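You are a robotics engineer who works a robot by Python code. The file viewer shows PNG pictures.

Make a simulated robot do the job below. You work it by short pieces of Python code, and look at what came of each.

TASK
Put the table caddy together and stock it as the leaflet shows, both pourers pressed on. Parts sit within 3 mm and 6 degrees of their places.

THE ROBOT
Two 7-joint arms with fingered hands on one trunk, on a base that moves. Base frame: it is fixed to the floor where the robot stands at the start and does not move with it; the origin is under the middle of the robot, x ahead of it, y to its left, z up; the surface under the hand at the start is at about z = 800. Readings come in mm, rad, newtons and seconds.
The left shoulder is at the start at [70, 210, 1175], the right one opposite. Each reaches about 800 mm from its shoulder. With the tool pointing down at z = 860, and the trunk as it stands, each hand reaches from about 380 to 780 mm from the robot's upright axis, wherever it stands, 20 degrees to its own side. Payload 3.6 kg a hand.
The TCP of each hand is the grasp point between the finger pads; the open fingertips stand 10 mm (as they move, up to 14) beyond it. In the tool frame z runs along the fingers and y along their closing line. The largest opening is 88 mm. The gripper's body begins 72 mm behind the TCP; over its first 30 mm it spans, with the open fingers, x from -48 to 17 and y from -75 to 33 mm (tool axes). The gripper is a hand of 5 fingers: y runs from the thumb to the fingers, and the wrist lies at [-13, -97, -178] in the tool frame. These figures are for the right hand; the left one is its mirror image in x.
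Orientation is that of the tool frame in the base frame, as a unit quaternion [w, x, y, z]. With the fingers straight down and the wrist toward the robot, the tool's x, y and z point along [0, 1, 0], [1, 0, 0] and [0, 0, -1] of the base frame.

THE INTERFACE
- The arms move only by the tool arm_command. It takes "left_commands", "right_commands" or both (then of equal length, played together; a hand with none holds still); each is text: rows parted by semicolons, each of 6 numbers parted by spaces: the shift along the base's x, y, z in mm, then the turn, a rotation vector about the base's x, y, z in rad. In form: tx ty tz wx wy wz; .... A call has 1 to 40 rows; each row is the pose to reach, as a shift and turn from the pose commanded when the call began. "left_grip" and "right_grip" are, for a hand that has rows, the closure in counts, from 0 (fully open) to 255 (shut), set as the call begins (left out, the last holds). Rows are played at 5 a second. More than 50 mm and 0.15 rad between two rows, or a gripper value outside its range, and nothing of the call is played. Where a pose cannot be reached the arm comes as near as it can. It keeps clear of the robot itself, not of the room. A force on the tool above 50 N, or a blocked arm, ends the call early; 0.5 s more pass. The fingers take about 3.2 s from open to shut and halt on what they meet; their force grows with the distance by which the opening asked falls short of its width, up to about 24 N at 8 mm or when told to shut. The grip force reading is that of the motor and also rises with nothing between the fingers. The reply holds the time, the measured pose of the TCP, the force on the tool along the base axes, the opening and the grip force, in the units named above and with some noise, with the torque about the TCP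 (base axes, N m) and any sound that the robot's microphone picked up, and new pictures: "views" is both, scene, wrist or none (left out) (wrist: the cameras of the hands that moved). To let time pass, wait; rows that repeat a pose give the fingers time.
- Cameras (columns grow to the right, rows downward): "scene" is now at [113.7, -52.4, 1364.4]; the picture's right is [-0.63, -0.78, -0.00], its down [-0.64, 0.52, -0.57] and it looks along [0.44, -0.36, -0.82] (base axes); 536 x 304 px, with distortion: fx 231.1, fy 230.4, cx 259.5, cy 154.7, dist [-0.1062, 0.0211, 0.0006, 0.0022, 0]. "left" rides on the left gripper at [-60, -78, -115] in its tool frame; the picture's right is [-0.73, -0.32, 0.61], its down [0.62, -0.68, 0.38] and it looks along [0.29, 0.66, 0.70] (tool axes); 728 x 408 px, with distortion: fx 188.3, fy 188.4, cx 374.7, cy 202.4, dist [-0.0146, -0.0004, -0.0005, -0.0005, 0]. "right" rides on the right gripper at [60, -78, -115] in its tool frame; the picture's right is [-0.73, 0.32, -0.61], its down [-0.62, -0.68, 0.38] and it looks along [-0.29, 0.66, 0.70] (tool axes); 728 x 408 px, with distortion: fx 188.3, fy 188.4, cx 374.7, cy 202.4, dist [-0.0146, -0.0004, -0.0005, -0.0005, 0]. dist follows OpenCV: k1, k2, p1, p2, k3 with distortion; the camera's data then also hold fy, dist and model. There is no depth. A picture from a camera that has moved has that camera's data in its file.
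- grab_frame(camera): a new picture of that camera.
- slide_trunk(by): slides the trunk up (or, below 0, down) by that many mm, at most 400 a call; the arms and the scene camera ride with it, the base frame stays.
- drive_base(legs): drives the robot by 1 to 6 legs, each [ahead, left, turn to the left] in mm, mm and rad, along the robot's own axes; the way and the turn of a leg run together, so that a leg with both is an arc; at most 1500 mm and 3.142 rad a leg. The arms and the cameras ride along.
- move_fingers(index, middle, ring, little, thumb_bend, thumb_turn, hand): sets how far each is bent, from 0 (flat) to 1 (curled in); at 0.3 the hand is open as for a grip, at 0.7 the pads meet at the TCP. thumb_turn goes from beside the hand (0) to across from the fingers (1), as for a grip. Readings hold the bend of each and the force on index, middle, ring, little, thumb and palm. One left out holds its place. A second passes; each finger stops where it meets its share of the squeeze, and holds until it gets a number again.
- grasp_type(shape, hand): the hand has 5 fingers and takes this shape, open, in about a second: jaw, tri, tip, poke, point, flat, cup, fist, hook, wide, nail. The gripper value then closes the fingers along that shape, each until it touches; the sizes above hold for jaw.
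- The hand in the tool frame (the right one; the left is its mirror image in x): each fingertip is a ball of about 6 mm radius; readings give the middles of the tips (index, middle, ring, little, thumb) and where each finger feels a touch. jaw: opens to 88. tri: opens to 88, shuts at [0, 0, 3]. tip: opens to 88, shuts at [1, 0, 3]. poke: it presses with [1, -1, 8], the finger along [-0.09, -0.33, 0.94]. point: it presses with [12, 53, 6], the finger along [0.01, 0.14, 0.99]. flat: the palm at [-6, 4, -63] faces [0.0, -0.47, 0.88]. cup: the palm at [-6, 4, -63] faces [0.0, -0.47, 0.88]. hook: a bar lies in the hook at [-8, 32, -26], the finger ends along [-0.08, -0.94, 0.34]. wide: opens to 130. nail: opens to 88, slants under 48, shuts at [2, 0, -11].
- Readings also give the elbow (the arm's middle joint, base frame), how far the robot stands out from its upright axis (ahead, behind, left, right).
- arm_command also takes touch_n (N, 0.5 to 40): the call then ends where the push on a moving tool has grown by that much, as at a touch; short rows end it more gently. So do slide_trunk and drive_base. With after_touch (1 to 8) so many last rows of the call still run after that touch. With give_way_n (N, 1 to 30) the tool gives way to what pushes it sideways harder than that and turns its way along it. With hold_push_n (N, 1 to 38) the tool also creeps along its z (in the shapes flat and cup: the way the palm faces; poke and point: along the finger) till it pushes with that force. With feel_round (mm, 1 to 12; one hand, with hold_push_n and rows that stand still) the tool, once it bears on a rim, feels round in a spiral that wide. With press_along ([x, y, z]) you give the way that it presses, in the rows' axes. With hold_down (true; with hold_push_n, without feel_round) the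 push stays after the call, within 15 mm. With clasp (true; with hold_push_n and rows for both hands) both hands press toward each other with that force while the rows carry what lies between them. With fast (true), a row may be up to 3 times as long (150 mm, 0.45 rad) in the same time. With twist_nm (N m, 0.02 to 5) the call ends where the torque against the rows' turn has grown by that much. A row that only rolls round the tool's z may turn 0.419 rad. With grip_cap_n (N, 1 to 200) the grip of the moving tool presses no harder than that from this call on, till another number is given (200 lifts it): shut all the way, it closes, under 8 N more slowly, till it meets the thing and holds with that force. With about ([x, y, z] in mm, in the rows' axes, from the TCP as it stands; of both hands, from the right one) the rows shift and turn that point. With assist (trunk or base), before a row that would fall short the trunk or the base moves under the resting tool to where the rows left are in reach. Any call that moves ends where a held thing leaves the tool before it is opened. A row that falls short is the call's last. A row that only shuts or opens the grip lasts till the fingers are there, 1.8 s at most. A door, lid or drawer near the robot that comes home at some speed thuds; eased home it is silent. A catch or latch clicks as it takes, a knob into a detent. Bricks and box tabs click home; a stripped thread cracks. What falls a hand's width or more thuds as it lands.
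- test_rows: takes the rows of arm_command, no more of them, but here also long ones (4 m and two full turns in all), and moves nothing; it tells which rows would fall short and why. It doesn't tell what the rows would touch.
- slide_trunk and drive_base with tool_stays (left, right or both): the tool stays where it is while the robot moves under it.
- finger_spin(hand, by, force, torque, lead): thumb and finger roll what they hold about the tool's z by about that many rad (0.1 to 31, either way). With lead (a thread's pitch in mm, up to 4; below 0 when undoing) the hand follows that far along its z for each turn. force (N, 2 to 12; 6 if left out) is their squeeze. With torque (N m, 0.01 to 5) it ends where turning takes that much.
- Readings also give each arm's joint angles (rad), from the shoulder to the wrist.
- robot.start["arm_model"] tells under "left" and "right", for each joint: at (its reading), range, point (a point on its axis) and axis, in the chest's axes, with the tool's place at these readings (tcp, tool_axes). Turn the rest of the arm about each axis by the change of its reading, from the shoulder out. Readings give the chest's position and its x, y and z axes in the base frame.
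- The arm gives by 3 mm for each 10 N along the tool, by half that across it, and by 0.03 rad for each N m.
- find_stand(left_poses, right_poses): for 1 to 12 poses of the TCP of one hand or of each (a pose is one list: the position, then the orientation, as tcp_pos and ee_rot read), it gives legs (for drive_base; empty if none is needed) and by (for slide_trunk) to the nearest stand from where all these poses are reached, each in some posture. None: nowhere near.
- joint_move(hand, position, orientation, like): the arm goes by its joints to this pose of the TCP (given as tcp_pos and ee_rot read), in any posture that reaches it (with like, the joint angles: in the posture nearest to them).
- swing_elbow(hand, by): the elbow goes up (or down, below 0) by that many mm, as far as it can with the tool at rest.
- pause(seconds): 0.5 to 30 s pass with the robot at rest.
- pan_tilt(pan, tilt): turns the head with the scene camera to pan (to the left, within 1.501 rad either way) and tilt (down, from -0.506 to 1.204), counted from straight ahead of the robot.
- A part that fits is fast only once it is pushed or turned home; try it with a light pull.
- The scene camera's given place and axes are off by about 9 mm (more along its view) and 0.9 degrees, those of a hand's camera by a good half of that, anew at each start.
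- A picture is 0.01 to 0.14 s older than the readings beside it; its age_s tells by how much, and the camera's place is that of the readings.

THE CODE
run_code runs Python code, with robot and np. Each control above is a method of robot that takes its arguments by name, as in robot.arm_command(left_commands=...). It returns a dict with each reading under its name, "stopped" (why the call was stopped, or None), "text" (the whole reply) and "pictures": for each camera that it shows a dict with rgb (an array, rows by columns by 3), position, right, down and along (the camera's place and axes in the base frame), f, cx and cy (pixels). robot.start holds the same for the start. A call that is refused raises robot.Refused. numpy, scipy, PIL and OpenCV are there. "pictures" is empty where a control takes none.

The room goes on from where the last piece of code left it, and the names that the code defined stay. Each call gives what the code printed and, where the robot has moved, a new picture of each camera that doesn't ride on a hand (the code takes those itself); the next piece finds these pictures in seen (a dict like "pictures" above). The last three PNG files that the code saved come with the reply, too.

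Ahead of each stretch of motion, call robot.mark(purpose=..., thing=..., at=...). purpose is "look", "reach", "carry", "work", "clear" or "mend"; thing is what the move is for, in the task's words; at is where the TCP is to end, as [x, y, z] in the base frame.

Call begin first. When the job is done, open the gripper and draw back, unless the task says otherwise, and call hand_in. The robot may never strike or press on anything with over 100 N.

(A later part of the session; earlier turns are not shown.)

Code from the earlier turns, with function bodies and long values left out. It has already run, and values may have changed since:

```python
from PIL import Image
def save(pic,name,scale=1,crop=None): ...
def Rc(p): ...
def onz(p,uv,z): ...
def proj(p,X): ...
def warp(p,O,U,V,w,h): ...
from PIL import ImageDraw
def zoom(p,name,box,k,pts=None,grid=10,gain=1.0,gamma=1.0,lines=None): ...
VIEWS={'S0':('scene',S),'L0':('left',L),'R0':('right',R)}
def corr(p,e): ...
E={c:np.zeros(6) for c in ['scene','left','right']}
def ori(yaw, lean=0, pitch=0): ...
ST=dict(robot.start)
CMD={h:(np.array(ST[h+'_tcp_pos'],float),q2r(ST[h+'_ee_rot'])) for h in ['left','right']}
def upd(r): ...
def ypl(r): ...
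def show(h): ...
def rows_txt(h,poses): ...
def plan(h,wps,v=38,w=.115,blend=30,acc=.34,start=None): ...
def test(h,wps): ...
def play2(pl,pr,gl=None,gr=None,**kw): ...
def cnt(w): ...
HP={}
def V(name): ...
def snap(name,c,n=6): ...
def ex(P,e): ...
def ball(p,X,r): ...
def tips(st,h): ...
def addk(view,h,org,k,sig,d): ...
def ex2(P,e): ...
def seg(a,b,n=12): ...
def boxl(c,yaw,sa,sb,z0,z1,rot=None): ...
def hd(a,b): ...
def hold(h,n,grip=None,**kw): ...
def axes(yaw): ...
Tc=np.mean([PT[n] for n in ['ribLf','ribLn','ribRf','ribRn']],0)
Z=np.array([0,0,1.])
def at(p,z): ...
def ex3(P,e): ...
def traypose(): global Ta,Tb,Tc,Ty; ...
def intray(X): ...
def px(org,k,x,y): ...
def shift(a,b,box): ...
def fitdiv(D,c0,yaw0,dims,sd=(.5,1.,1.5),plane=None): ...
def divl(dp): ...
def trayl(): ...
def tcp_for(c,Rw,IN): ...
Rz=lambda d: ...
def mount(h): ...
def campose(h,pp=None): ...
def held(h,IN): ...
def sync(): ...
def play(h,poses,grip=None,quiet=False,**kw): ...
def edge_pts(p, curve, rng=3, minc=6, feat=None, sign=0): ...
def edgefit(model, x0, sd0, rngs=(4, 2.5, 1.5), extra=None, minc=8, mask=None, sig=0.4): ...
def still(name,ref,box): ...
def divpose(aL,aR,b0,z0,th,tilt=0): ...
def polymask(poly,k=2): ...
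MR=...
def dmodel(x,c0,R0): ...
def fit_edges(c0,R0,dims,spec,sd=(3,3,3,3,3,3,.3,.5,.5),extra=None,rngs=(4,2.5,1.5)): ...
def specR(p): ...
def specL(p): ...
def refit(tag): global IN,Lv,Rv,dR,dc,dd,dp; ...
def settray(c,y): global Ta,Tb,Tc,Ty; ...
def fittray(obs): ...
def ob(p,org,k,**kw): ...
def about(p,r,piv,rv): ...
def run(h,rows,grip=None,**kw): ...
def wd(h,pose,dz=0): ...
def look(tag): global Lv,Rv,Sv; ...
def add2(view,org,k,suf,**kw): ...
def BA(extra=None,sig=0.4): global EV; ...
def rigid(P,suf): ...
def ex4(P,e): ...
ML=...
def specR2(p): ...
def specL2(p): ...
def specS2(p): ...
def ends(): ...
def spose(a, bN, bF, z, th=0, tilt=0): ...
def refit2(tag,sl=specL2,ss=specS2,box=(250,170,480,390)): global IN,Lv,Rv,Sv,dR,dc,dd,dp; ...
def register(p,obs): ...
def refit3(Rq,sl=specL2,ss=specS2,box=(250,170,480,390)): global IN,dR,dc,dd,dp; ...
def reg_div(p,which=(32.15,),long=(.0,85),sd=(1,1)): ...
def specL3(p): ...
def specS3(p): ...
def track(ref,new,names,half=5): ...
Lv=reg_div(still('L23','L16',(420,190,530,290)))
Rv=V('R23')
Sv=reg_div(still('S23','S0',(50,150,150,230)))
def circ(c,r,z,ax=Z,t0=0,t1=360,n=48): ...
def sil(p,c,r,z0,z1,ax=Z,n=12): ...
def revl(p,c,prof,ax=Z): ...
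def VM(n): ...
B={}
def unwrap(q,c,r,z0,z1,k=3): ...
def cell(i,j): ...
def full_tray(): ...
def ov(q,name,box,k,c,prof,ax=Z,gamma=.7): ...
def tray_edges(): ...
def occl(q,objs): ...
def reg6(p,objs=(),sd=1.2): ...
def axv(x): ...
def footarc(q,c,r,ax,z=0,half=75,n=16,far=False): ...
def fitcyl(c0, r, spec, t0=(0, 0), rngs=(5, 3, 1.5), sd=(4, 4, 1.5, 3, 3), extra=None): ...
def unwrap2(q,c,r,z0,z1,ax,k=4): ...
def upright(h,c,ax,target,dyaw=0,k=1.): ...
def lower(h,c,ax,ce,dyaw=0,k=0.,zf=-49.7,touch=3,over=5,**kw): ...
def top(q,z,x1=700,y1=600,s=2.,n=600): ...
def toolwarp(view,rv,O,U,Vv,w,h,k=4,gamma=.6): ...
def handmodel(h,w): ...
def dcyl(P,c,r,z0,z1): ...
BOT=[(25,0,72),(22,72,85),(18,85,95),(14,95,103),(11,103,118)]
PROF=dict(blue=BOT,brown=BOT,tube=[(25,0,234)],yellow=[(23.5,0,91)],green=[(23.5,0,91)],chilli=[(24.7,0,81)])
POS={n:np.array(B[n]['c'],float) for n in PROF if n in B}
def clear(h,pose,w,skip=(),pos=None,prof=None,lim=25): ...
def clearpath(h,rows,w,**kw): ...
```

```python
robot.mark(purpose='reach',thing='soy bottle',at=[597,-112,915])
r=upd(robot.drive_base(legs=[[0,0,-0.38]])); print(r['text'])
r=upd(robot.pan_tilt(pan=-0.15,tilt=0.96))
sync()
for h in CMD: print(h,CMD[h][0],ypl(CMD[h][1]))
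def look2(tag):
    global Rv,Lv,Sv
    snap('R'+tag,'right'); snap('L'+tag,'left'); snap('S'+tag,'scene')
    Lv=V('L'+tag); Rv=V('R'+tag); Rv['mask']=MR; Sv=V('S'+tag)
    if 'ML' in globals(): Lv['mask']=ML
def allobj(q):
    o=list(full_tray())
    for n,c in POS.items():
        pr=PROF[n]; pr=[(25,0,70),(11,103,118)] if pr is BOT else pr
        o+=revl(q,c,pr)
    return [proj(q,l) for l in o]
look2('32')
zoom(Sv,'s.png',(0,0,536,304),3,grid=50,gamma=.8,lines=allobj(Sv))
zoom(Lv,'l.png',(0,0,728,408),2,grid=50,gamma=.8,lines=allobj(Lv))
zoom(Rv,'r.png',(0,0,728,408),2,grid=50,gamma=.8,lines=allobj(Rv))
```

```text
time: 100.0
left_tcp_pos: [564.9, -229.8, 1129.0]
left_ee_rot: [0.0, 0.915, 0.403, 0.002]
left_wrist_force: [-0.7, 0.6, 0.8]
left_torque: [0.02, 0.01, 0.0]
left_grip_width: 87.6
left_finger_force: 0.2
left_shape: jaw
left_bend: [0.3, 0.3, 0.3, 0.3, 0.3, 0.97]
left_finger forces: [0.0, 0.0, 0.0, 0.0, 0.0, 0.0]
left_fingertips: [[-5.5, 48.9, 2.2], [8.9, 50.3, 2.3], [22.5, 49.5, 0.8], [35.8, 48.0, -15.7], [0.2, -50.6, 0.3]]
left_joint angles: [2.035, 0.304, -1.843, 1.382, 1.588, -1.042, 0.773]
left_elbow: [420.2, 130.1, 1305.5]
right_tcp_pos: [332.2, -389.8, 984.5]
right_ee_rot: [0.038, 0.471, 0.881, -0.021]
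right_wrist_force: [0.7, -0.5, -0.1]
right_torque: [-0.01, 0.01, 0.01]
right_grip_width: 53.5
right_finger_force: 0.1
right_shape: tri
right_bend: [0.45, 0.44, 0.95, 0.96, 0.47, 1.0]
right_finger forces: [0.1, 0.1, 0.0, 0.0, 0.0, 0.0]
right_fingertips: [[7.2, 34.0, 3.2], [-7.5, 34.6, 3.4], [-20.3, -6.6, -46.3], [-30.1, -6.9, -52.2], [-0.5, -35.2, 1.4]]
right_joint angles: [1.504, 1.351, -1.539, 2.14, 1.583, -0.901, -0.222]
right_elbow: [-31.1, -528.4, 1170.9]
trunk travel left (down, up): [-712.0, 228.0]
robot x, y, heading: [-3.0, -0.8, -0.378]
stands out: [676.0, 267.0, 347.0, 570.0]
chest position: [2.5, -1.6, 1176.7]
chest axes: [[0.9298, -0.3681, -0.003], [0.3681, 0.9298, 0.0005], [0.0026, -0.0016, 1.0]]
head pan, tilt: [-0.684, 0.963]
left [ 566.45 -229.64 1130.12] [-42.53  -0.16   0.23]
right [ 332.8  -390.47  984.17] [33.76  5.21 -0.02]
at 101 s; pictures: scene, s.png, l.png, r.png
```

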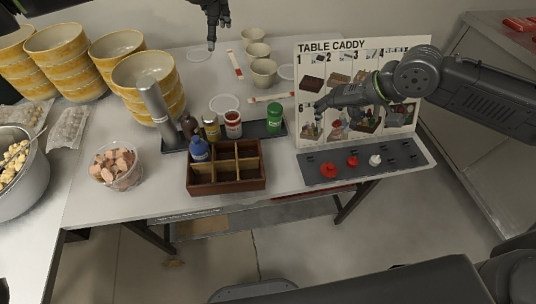

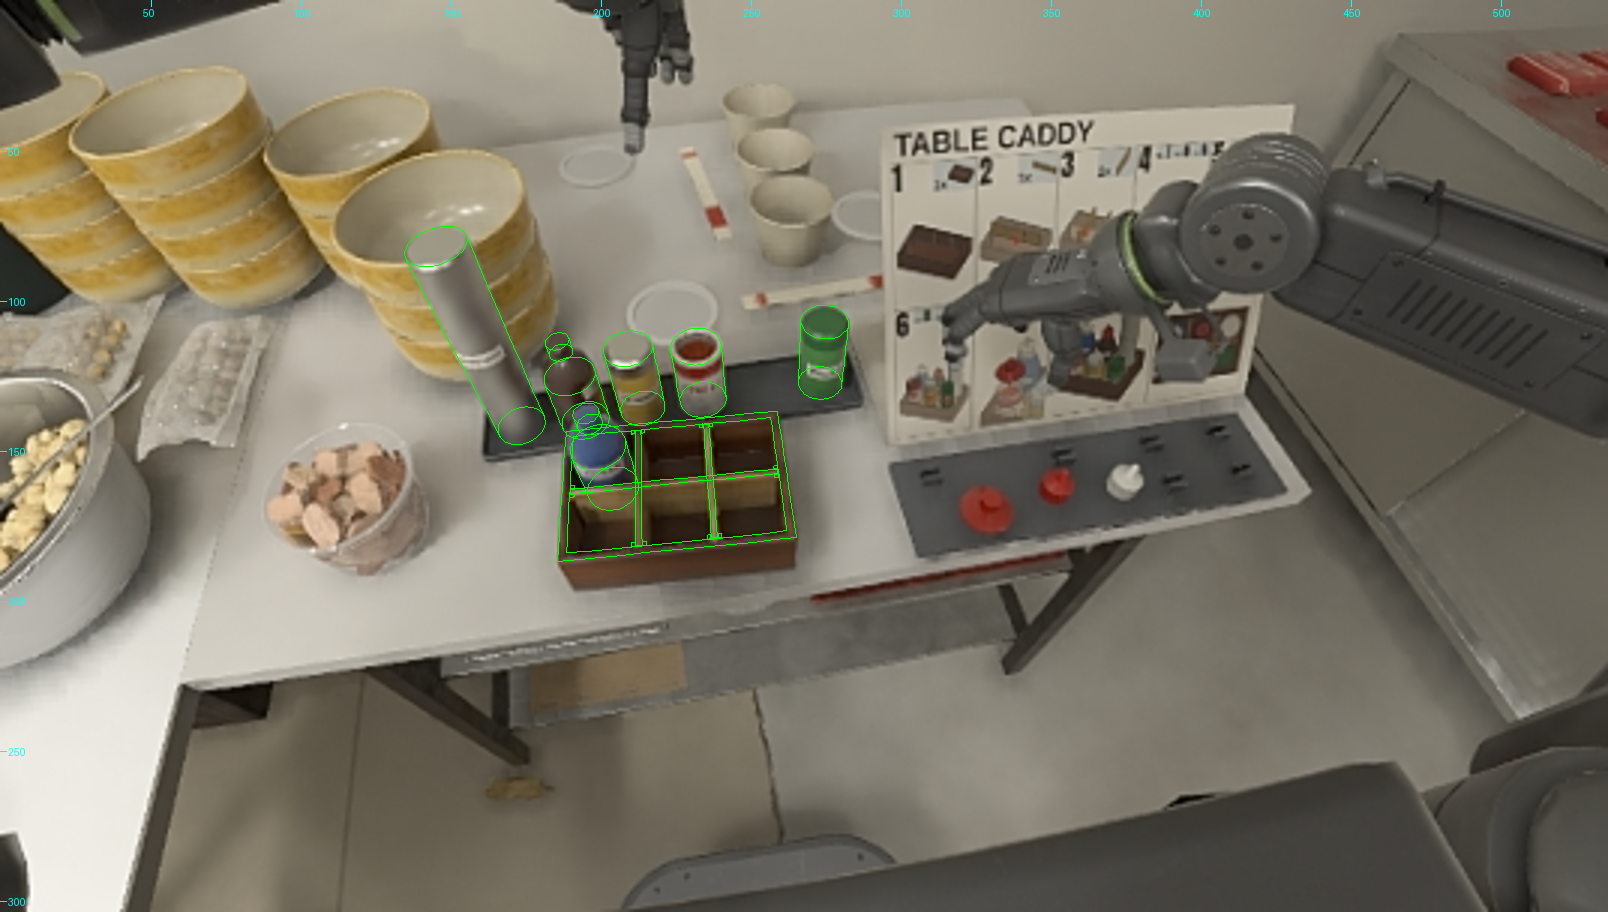

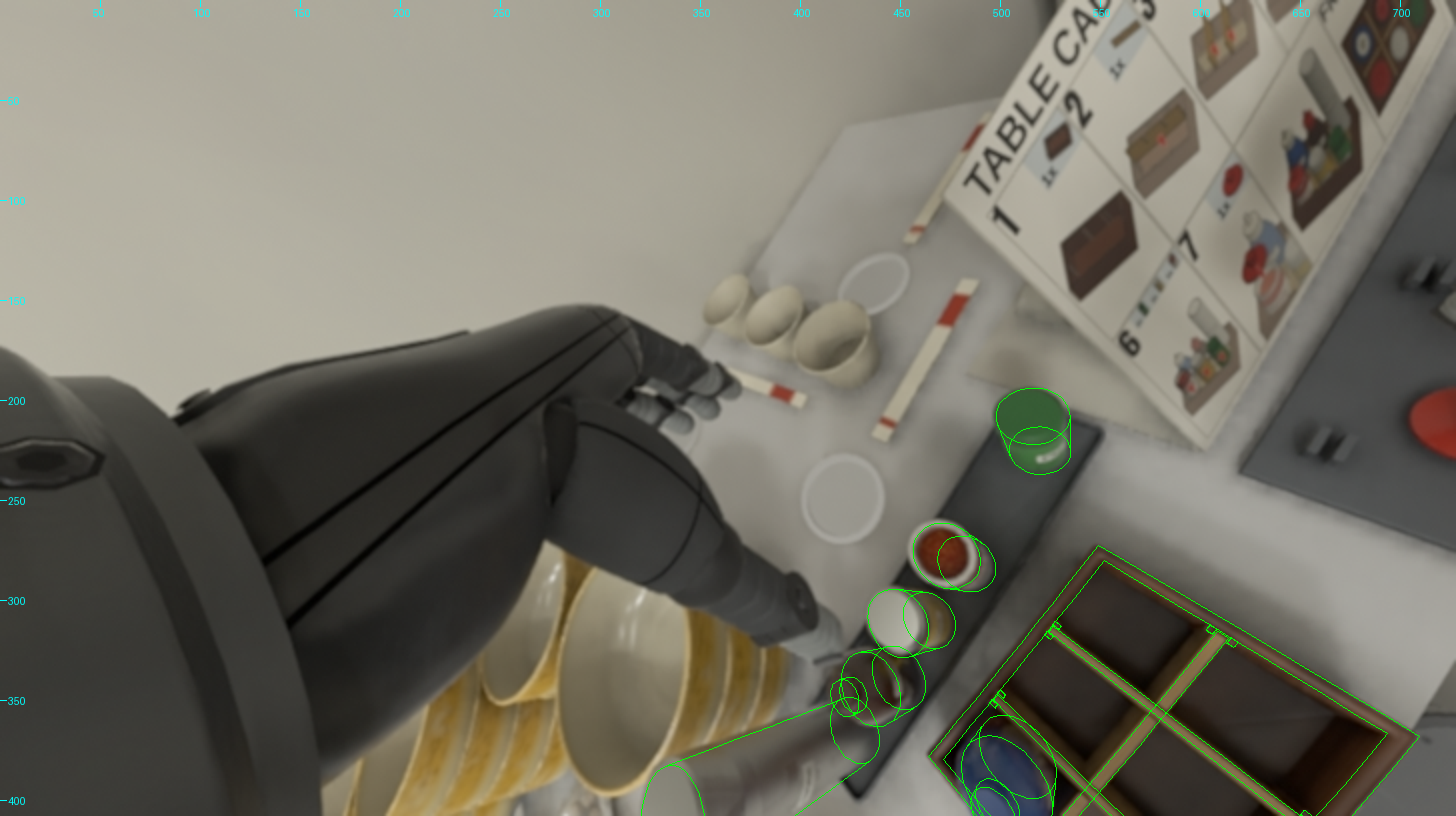

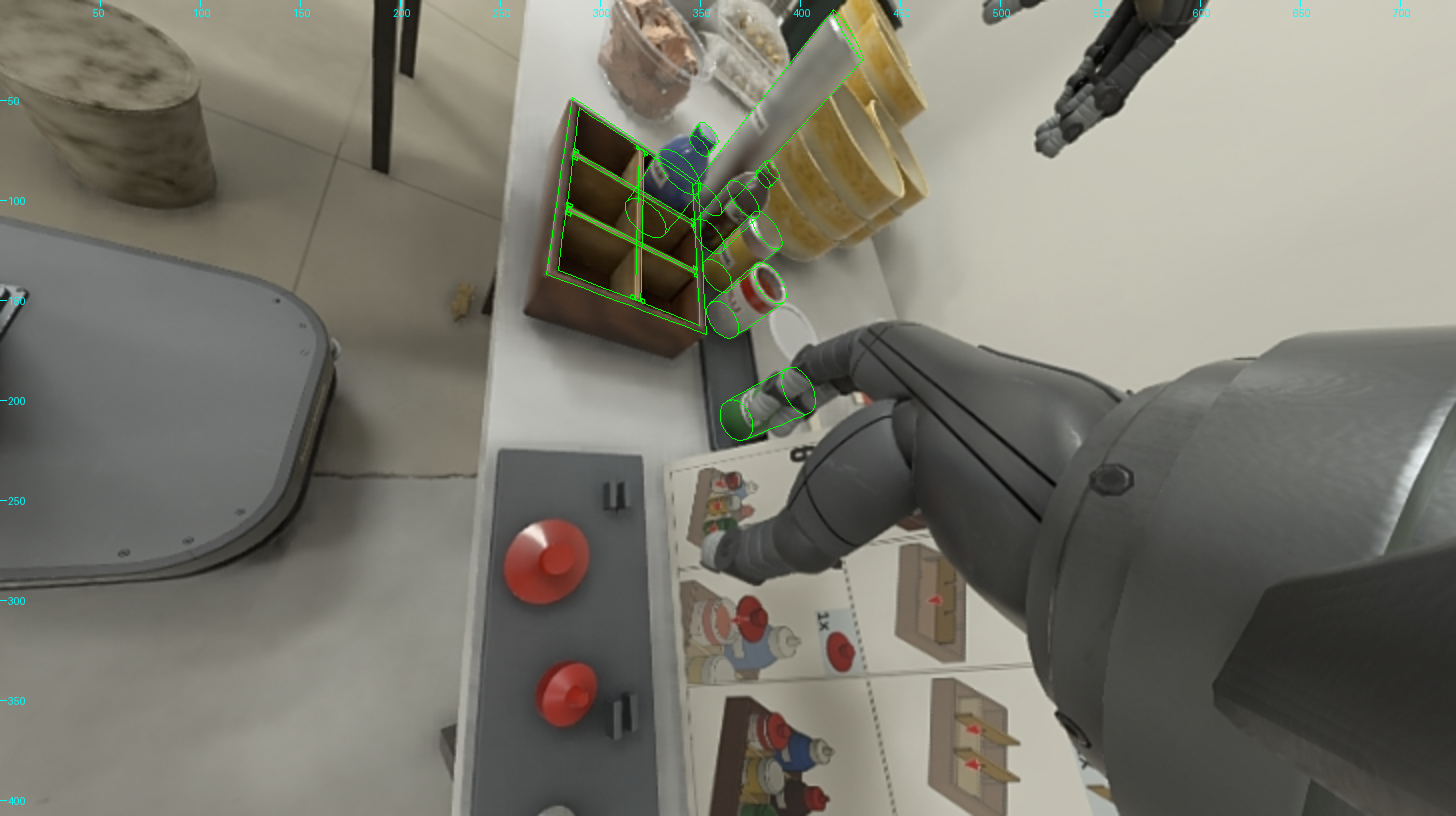

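```python
def wd(h,pose,dz=0):
    s=1 if h=='left' else -1; A=np.array(ST['chest axes'])
    return np.linalg.norm(pose[0]+pose[1].apply([13*s,-97,-178])-(np.array(ST['chest position'])+np.array([68,210*s,dz])@A))
gB=(at(POS['brown'],915.5),ori(-15,-20))
def back(pose,d,up=0): return (pose[0]-d*pose[1].apply([0,0,1])+up*Z,pose[1])
pre=back(gB,26)
rows=plan('left',[back(gB,85),pre],blend=40)
print(len(rows),clearpath('left',rows,60),test('left',rows))
# whole brown way
pl=(at(cell(1,0),917.7),ori(-108,-20))
print(test('left',rows+[gB,back(gB,0,75),back(pl,0,70),pl]))
robot.mark(purpose='reach',thing='soy bottle',at=list(map(float,gB[0])))
r=upd(robot.grasp_type(shape='tri',hand='left')); sync()
rows=plan('left',[back(gB,85),pre],blend=40)
run('left',rows,grip=cnt(42))
look2('33')
tips=lambda h:CMD[h][0]+CMD[h][1].apply(ST[h+'_fingertips'])
zoom(Lv,'l.png',(250,120,650,408),3.5,grid=50,gamma=.7,lines=allobj(Lv),pts=proj(Lv,tips('left')))
zoom(Rv,'r.png',(340,30,460,130),9,grid=10,gamma=.7,lines=allobj(Rv),pts=proj(Rv,tips('left')))
zoom(Sv,'s.png',(130,50,250,150),9,grid=10,gamma=.7,lines=allobj(Sv),pts=proj(Sv,tips('left')))
```

```text
9 {'brown': (24.0, 'thumb', 8), 'tube': (23.7, 'little', 8)} every row is in reach
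left fingertips at the last pose, as now bent (base frame): [[640.0, -136.0, 935.0], [644.0, -124.0, 939.0], [647.0, -112.0, 946.0], [647.0, -105.0, 966.0], [545.0, -107.0, 938.0]]
every row is in reach
left fingertips at the last pose, as now bent (base frame): [[456.0, -209.0, 913.0], [468.0, -214.0, 916.0], [480.0, -218.0, 924.0], [487.0, -218.0, 944.0], [490.0, -116.0, 915.0]]
left t 104.7 pos [ 593.71 -121.4   938.06] ypl [-15.22 -20.09   0.12] F [0.1, -0.1, 0.9] None T [-0.03, -0.02, 0.02] w 41.8 ff [0.1, 0.0, 0.0, 0.0, 0.0, 0.0] elbow [436.6, 111.9, 1256.3] stopped None
at 105 s; pictures: scene, l.png, r.png, s.png
```

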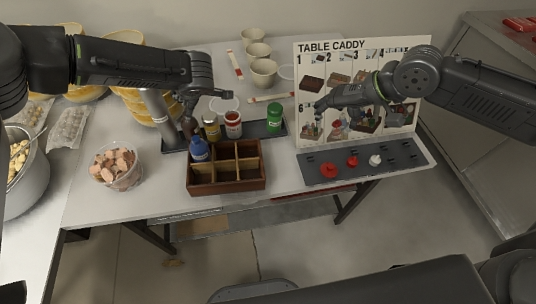

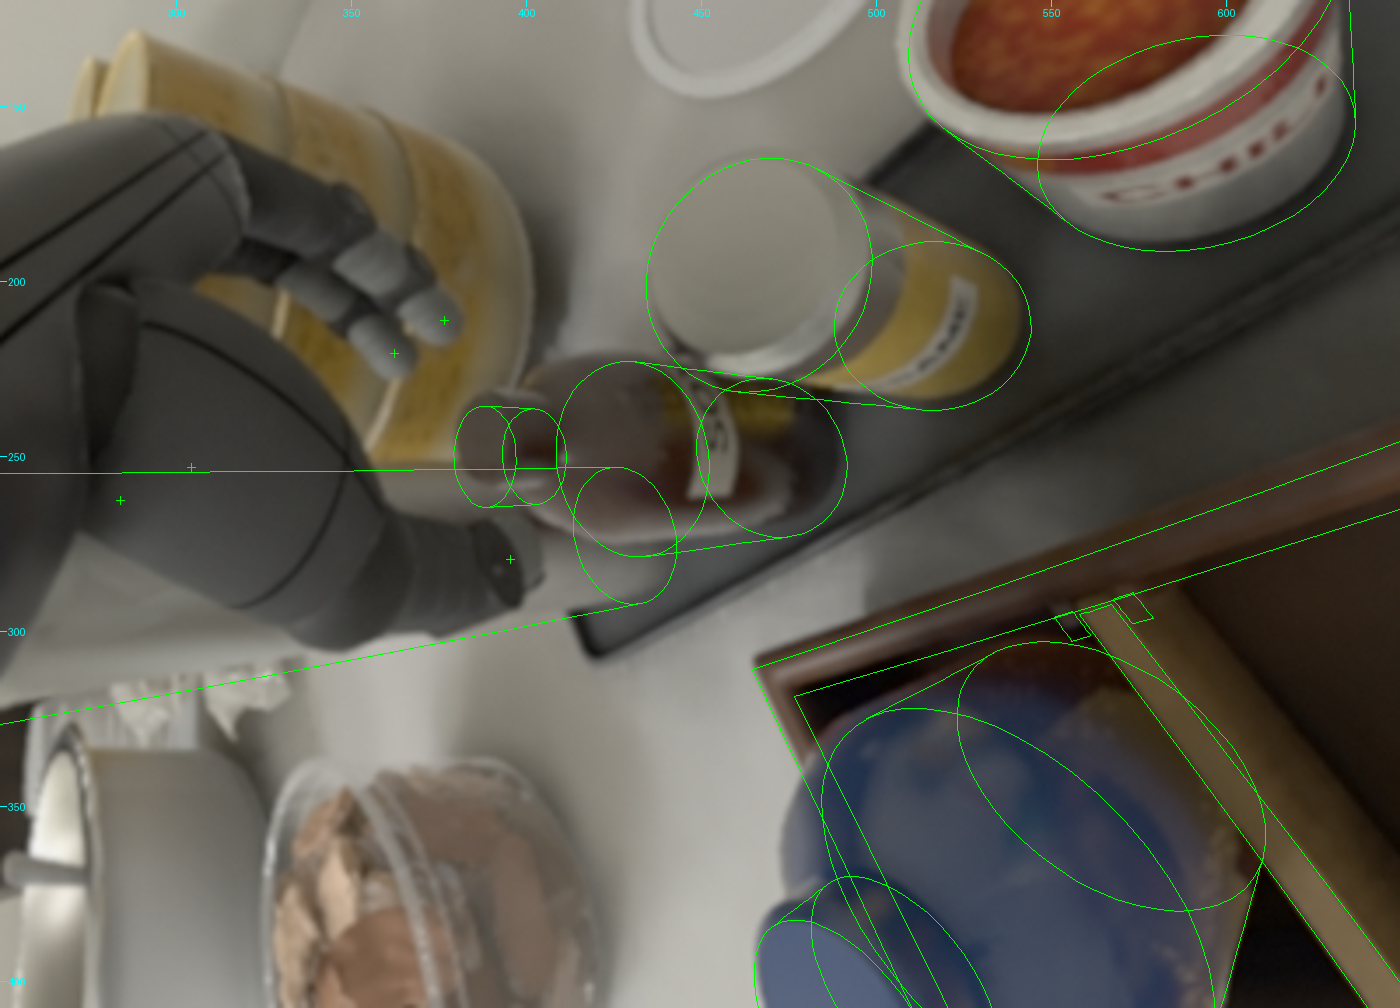

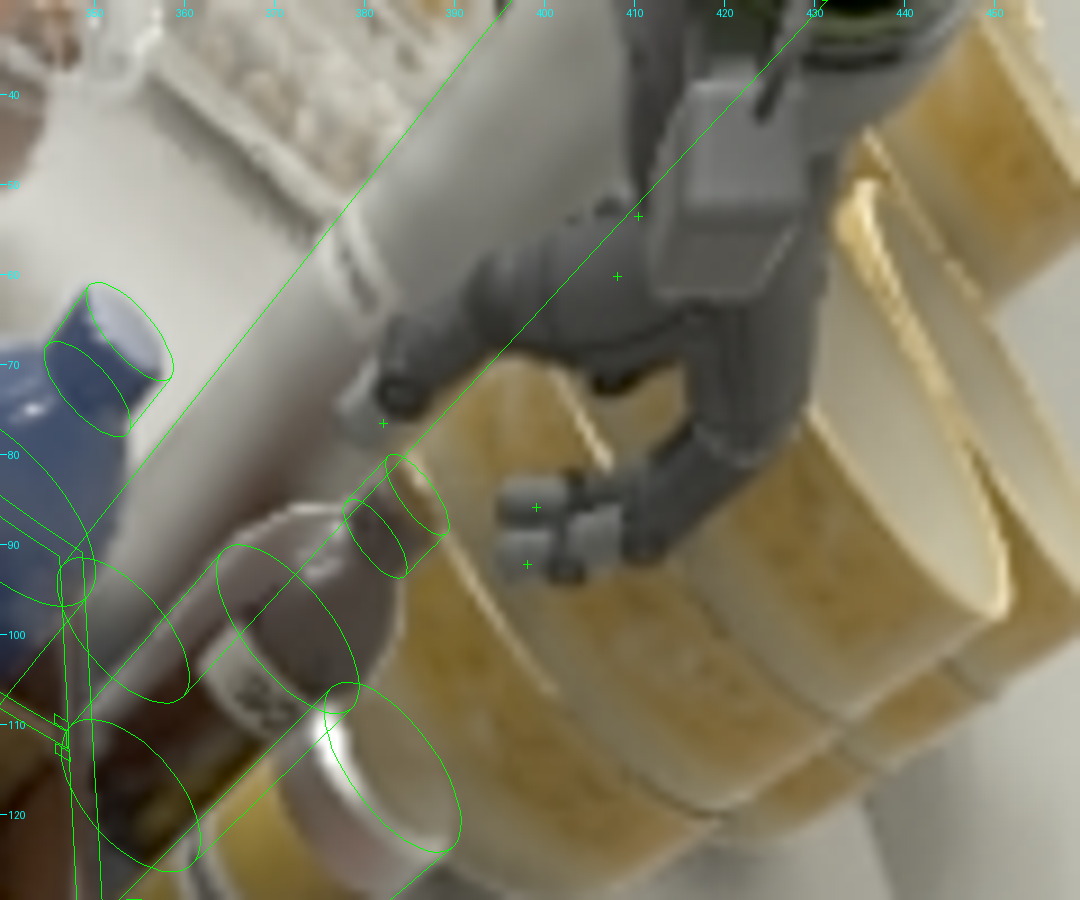

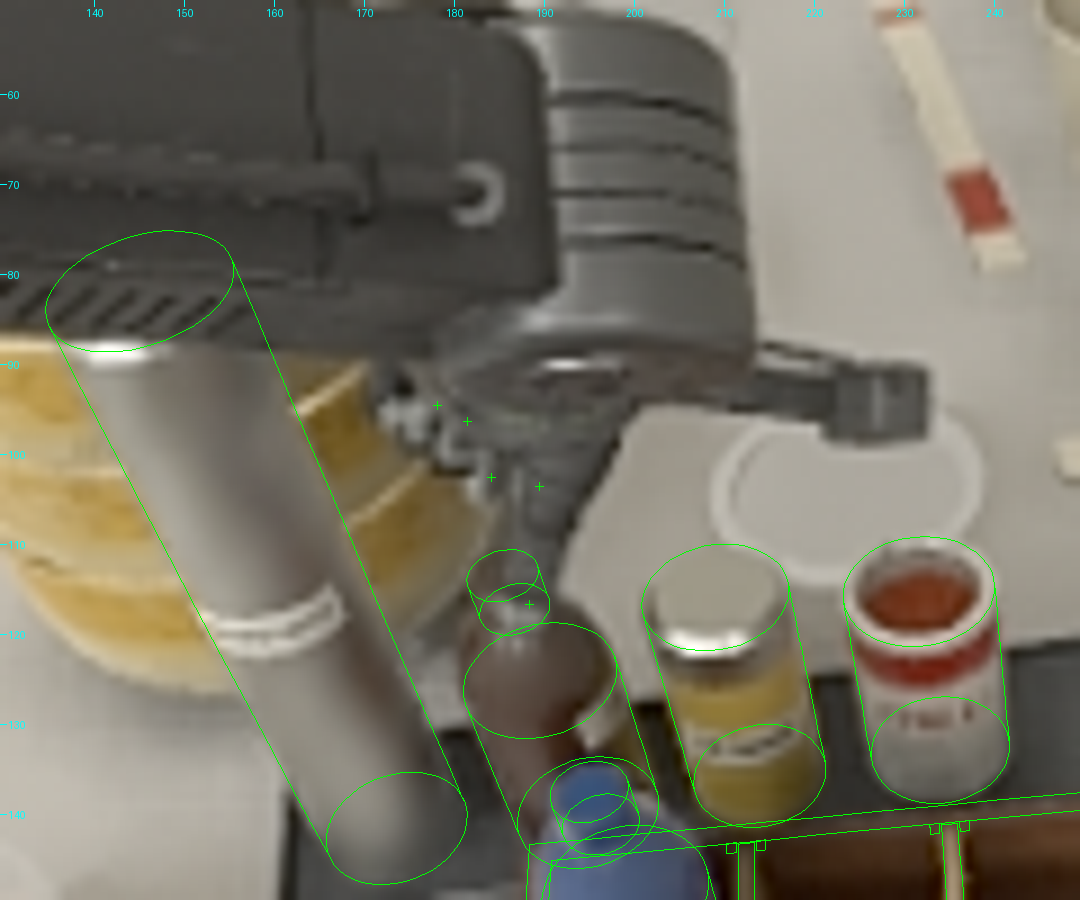

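```python
print(E, EV.keys())
def ball(q,c,r=6):
    v=c-q['position']; v/=np.linalg.norm(v); a=np.cross(v,[.3,.2,1]); a/=np.linalg.norm(a); b=np.cross(v,a); t=np.linspace(0,2*np.pi,40)
    return c+r*(np.cos(t)[:,None]*a+np.sin(t)[:,None]*b)
def tipsv(name):
    c,p=VIEWS[name]; P,Rr=campose(c,p); return P+Rr.apply(HP[name][c+'_fingertips'])
q=V('L33'); T=tipsv('L33')
zoom(q,'l.png',(330,185,440,305),9,gamma=.6,lines=[proj(q,ball(q,T[i])) for i in (0,1,4)])
q=V('R33'); T=tipsv('R33')
zoom(q,'r.png',(330,175,440,295),9,gamma=.6,lines=[proj(q,ball(q,T[i])) for i in (0,1,4)])
print(ST['left_tcp_pos'],CMD['left'][0],ST['left_fingertips'])
```

```text
{'scene': array([  4.99,  -0.84, -12.33,  -0.01,   0.  ,  -0.  ]), 'left': array([-2.7 , -0.36, 14.3 ,  0.  ,  0.01,  0.  ]), 'right': array([-1.65,  1.92, -7.58,  0.  , -0.  ,  0.  ])} dict_keys(['L0', 'L1', 'L16', 'R0', 'R1', 'R13', 'R14', 'R15', 'R16', 'R2', 'R4', 'S0'])
[592.2, -121.1, 937.7] [ 593.71 -121.4   938.06] [[-7.6, 26.7, 4.5], [7.0, 27.5, 3.0], [20.8, -5.8, -45.6], [29.6, -7.4, -52.0], [-0.2, -27.4, 3.0]]
at 105 s; pictures: l.png, r.png
```

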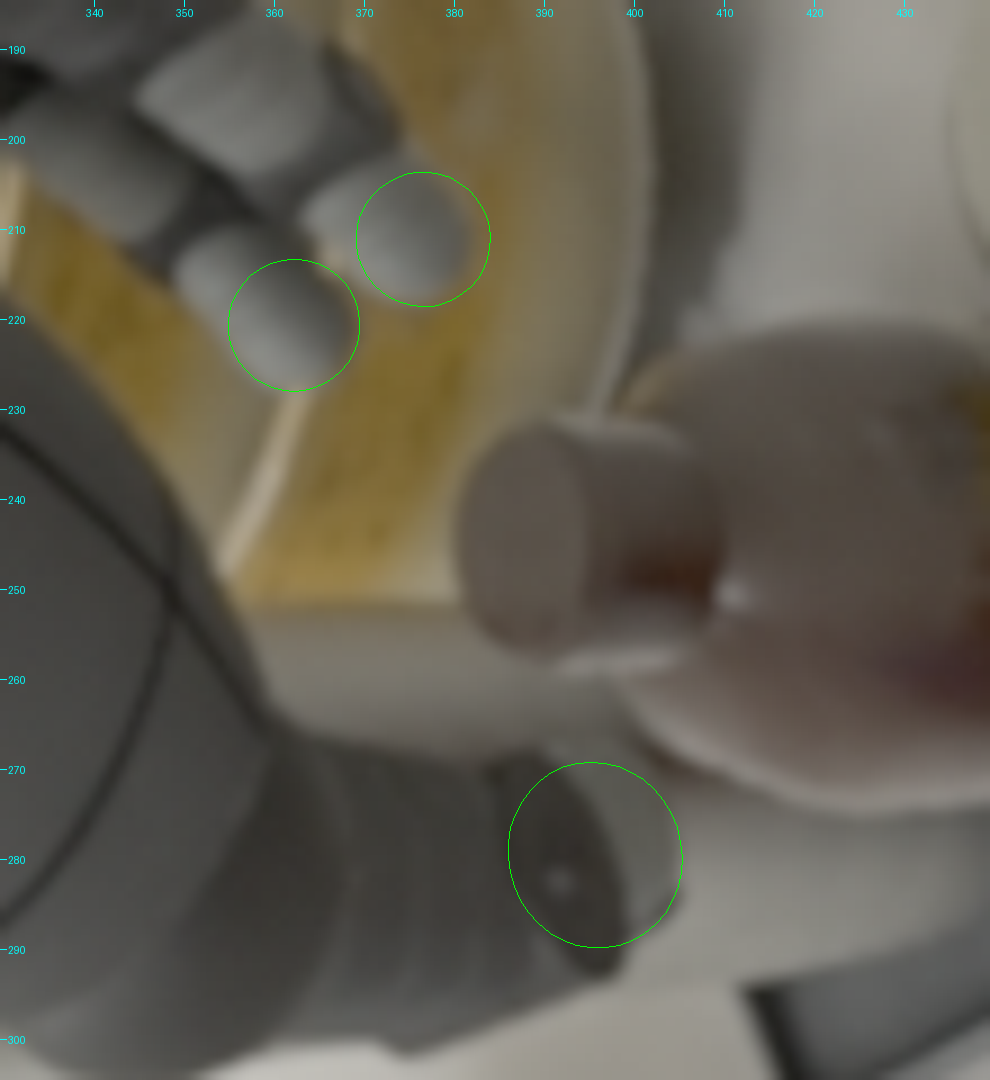

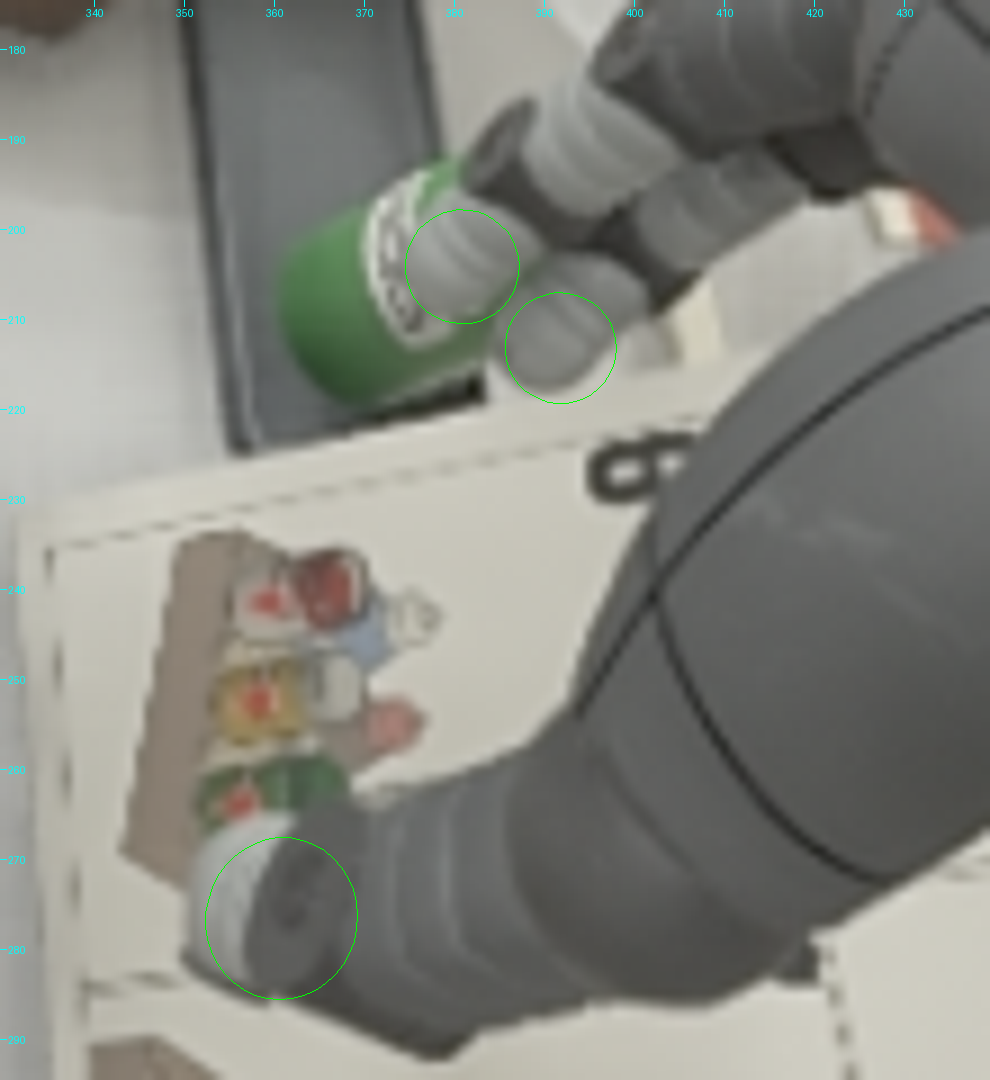

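```python
def regc(p,curves,pts=(),sd=2.,rngs=(6,3,1.5),minc=4):
    S_=np.array([sd,sd,sd,.002,.002,.002])
    def model(x): q=corr(p,x*S_); return [(q,l) for l in curves(q)]
    ex=(lambda x:np.concatenate([(proj(corr(p,x*S_),X)-uv)/.6 for X,uv in pts])) if len(pts) else None
    x0=np.zeros(6)
    x,s,res=edgefit(model,x0,np.ones(6),rngs=rngs,minc=minc,extra=ex)
    q=corr(p,x*S_); print('cam really at +',q['position']-p['position'],'sd',s[:3]*sd,res); return q
q=V('L33')
ft=full_tray(); print([intray(np.array(l)[[0,-1]]).round(1).tolist() for l in ft[:8]])
nt=POS['brown']+118*Z; uv=px((330,185),9,520,538)
print(onz(q,uv,nt[2])-nt)
def cur(q):
    o=sil(q,POS['brown'],11,104,117)+[footarc(q,POS['yellow'],23,Z,91,70,far=True),footarc(q,POS['chilli'],24.7,Z,81,60,far=True),footarc(q,POS['chilli'],24.7,Z,0,60),footarc(q,POS['yellow'],23,Z,0,60)]
    o+=sil(q,POS['tube'],25,30,80)[:]+[seg(Tc+69*Ta+90*Tb,Tc+69*Ta-30*Tb,14)]
    return o
q2=regc(q,cur,[(nt,uv)])
zoom(q2,'l.png',(300,60,728,408),3,grid=50,gamma=.7,lines=allobj(q2))
```

```text
[[[69.0, 101.0, 0.0], [69.0, -101.0, 0.0]], [[69.0, 101.0, 0.0], [69.0, -101.0, 0.0]], [[69.0, 101.0, 0.0], [69.0, 101.0, 0.0]], [[69.0, -101.0, 0.0], [-69.0, -101.0, 0.0]], [[69.0, -101.0, 0.0], [-69.0, -101.0, 0.0]], [[69.0, -101.0, 0.0], [69.0, -101.0, 0.0]], [[-69.0, -101.0, 0.0], [-69.0, 101.0, 0.0]], [[-69.0, -101.0, 0.0], [-69.0, 101.0, 0.0]]]
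[ 3.   -3.06  0.  ]
cam really at + [-2.7   2.16 -0.28] sd [0.36 0.32 0.32] [(10, -0.16), (12, 0.42), (14, 0.47), (16, -0.33), (16, -0.11), (16, 0.15), (12, 0.03), (7, 0.19), (8, -0.41)]
at 105 s; pictures: l.png
```

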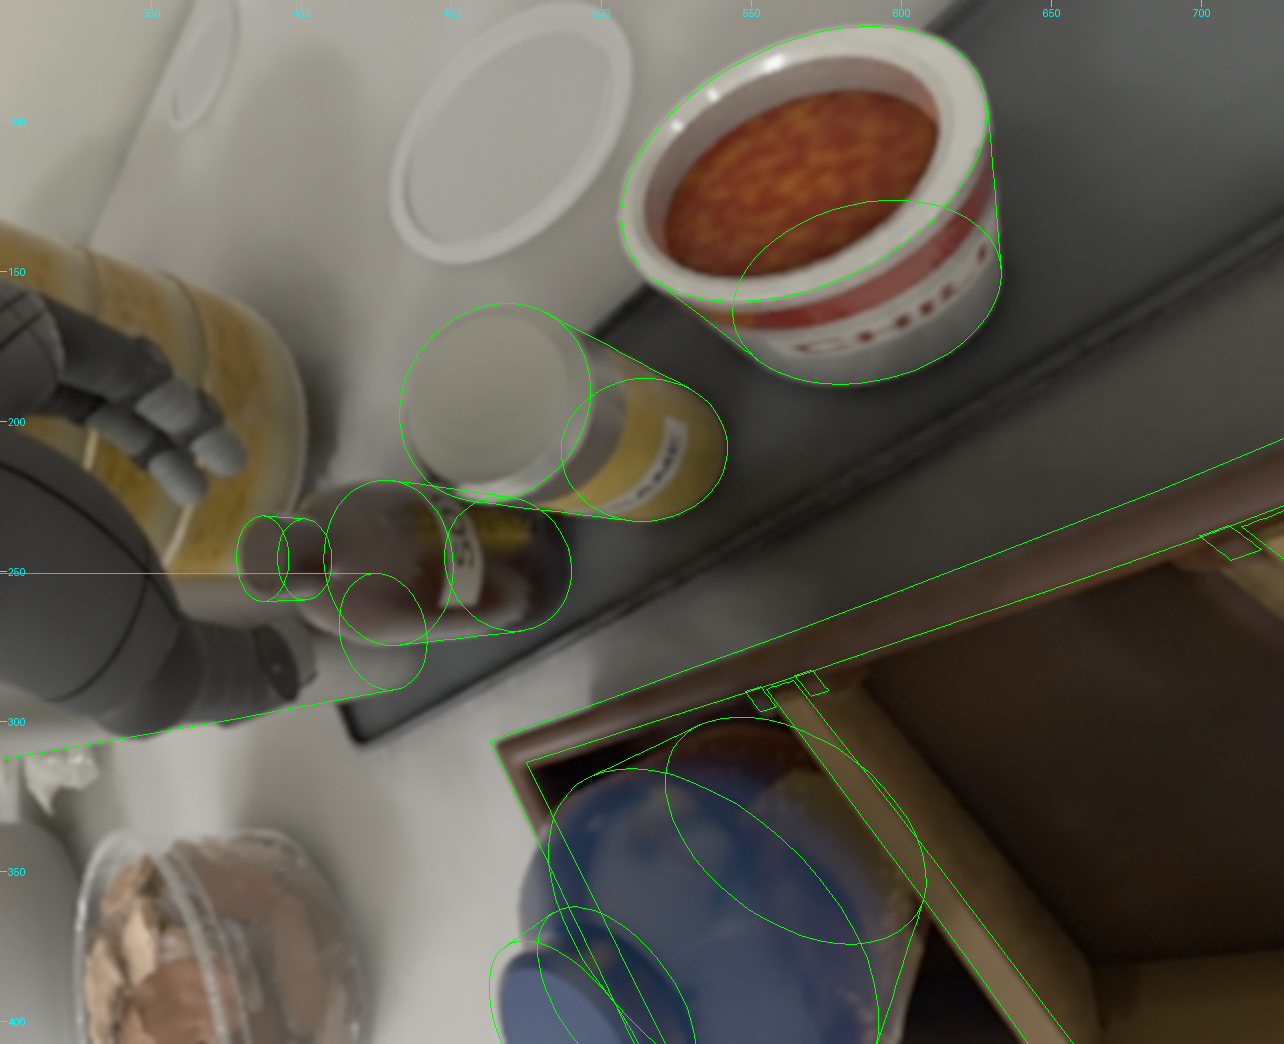

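```python
OFF={'left':np.array([-2.8,2.4,-.3]),'right':np.zeros(3)}
def tippose(X,R,h=None,z=3): return (np.array(X)-R.apply([0,0,z])-(OFF[h] if h else 0),R)
g=tippose(POS['brown']+111.5*Z,ori(-15,-20),'left'); print(g[0])
run('left',plan('left',[g],v=12,acc=.5),grip=cnt(38))
look2('34')
q=Lv; q2=regc(corr(q,np.r_[Rc(q)@OFF['left'],0,0,0]),cur,rngs=(3,1.5))
d=q2['position']-q['position']; print('off',d,'neck in tool',CMD['left'][1].inv().apply(POS['brown']+111.5*Z-CMD['left'][0]-d))
zoom(q2,'l.png',(300,160,520,340),5,gamma=.7,lines=allobj(q2))
zoom(Rv,'r.png',(340,30,460,130),9,grid=10,gamma=.7)
```

```text
[ 599.63 -115.34  918.62]
left t 105.7 pos [ 599.58 -115.58  921.  ] ypl [-14.8  -20.07   0.02] F [-0.1, 0.4, 0.1] None T [0.05, 0.03, -0.02] w 37.3 ff [0.0, 0.0, 0.1, 0.0, 0.0, 0.0] elbow [437.5, 107.3, 1243.2] stopped None
cam really at + [ 0.27 -0.4  -2.31] sd [0.33 0.27 0.25] [(11, -0.19), (12, 0.37), (6, 0.58), (16, -0.16), (16, -0.23), (16, -0.06), (12, 0.03), (8, 0.52), (13, -0.22)]
off [-2.53  2.   -2.61] neck in tool [ 0.51 -0.37  3.26]
at 106 s; pictures: scene, l.png, r.png
```

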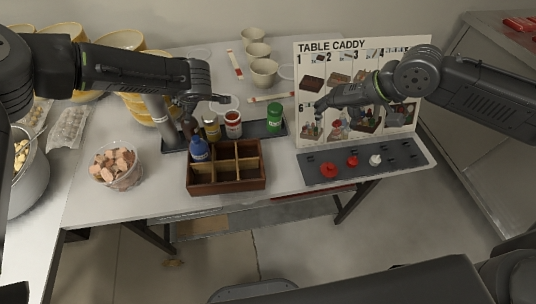

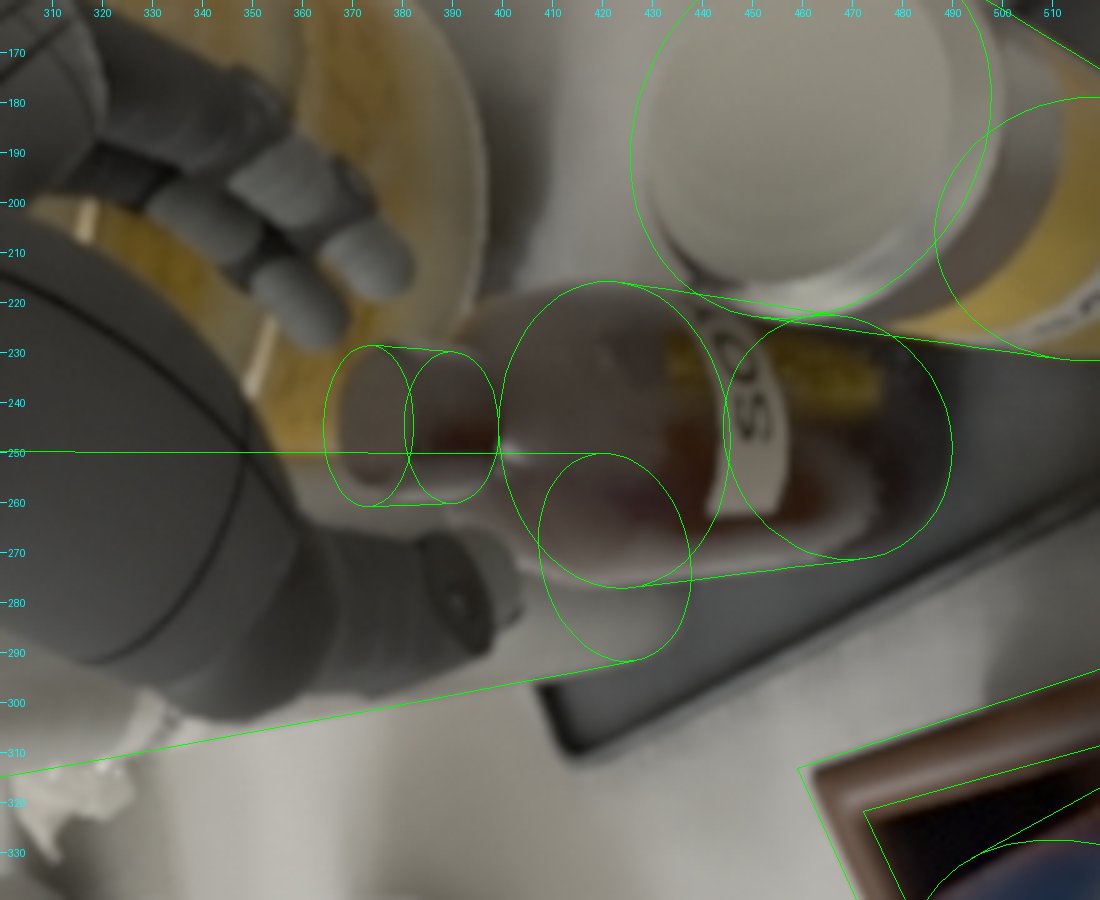

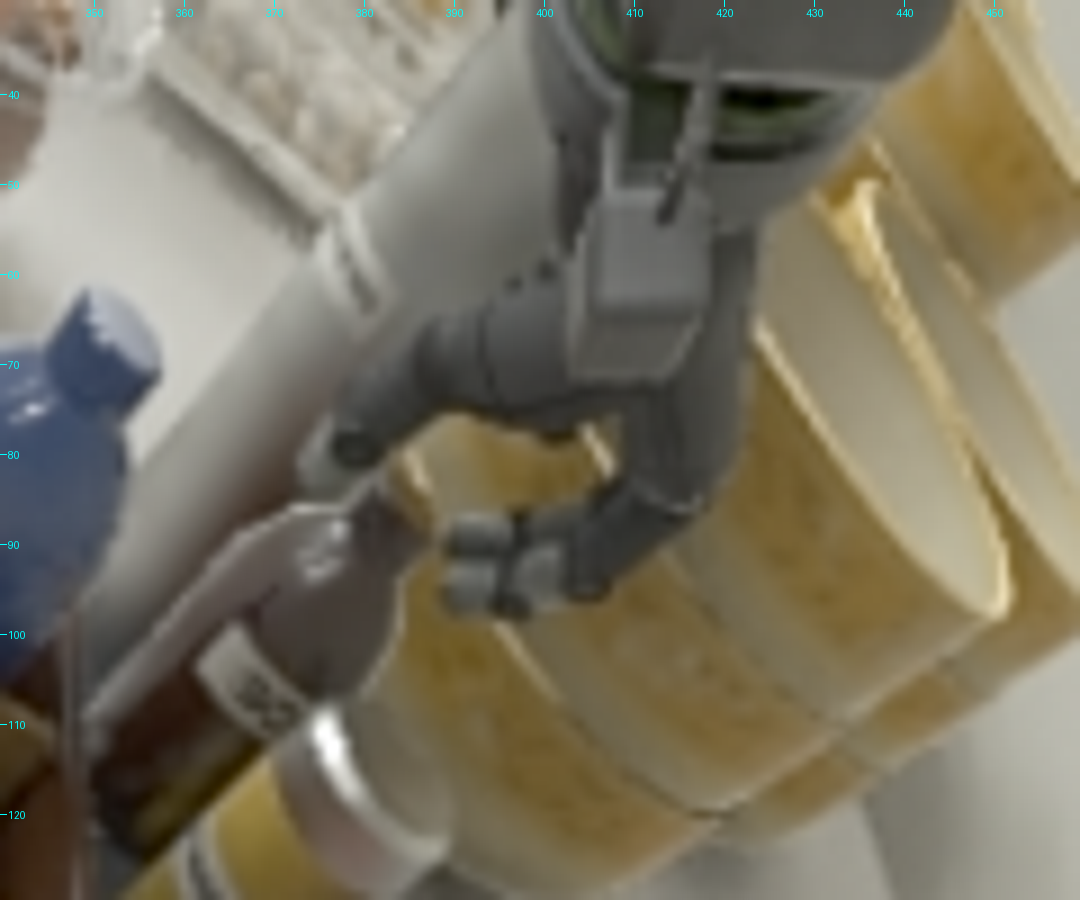

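```python
r=hold('left',1,grip=255,grip_cap_n=10)
look2('35')
print(ST['left_fingertips'],ST['left_finger forces'],ST['left_grip_width'],ST['left_finger_force'])
q=Lv; q2=regc(corr(q,np.r_[Rc(q)@OFF['left'],0,0,0]),lambda q:cur(q)[2:],rngs=(3,1.5))
d=q2['position']-q['position']; print('off',d,'neck in tool',CMD['left'][1].inv().apply(POS['brown']+111.5*Z-CMD['left'][0]-d))
zoom(q2,'l.png',(300,160,520,340),5,gamma=.7,lines=allobj(q2))
zoom(Rv,'r.png',(340,30,460,130),9,grid=10,gamma=.7)
```

```text
left t 107.8 pos [ 599.71 -115.52  920.87] ypl [-14.74 -20.05   0.03] F [-0.1, -0.1, -0.6] [0.0, 0.15, 0.07] T [-0.02, -0.01, -0.01] w 12.5 ff [6.1, 3.3, 0.0, 0.0, 8.7, 0.0] elbow [437.5, 107.3, 1243.2] stopped None
[[-7.2, 12.6, 4.4], [7.3, 11.8, 3.0], [21.5, -5.6, -52.1], [29.8, -7.5, -55.4], [-0.5, -16.0, 3.2]] [6.1, 3.3, 0.0, 0.0, 8.7, 0.0] 12.5 8.2
cam really at + [ 0.61 -0.54 -2.51] sd [0.33 0.36 0.26] [(7, 0.81), (16, -0.19), (16, -0.13), (16, 0.01), (12, 0.01), (5, 0.72), (13, -0.03)]
off [-2.19  1.86 -2.81] neck in tool [ 0.58 -0.85  2.93]
at 108 s; pictures: scene, l.png, r.png
```

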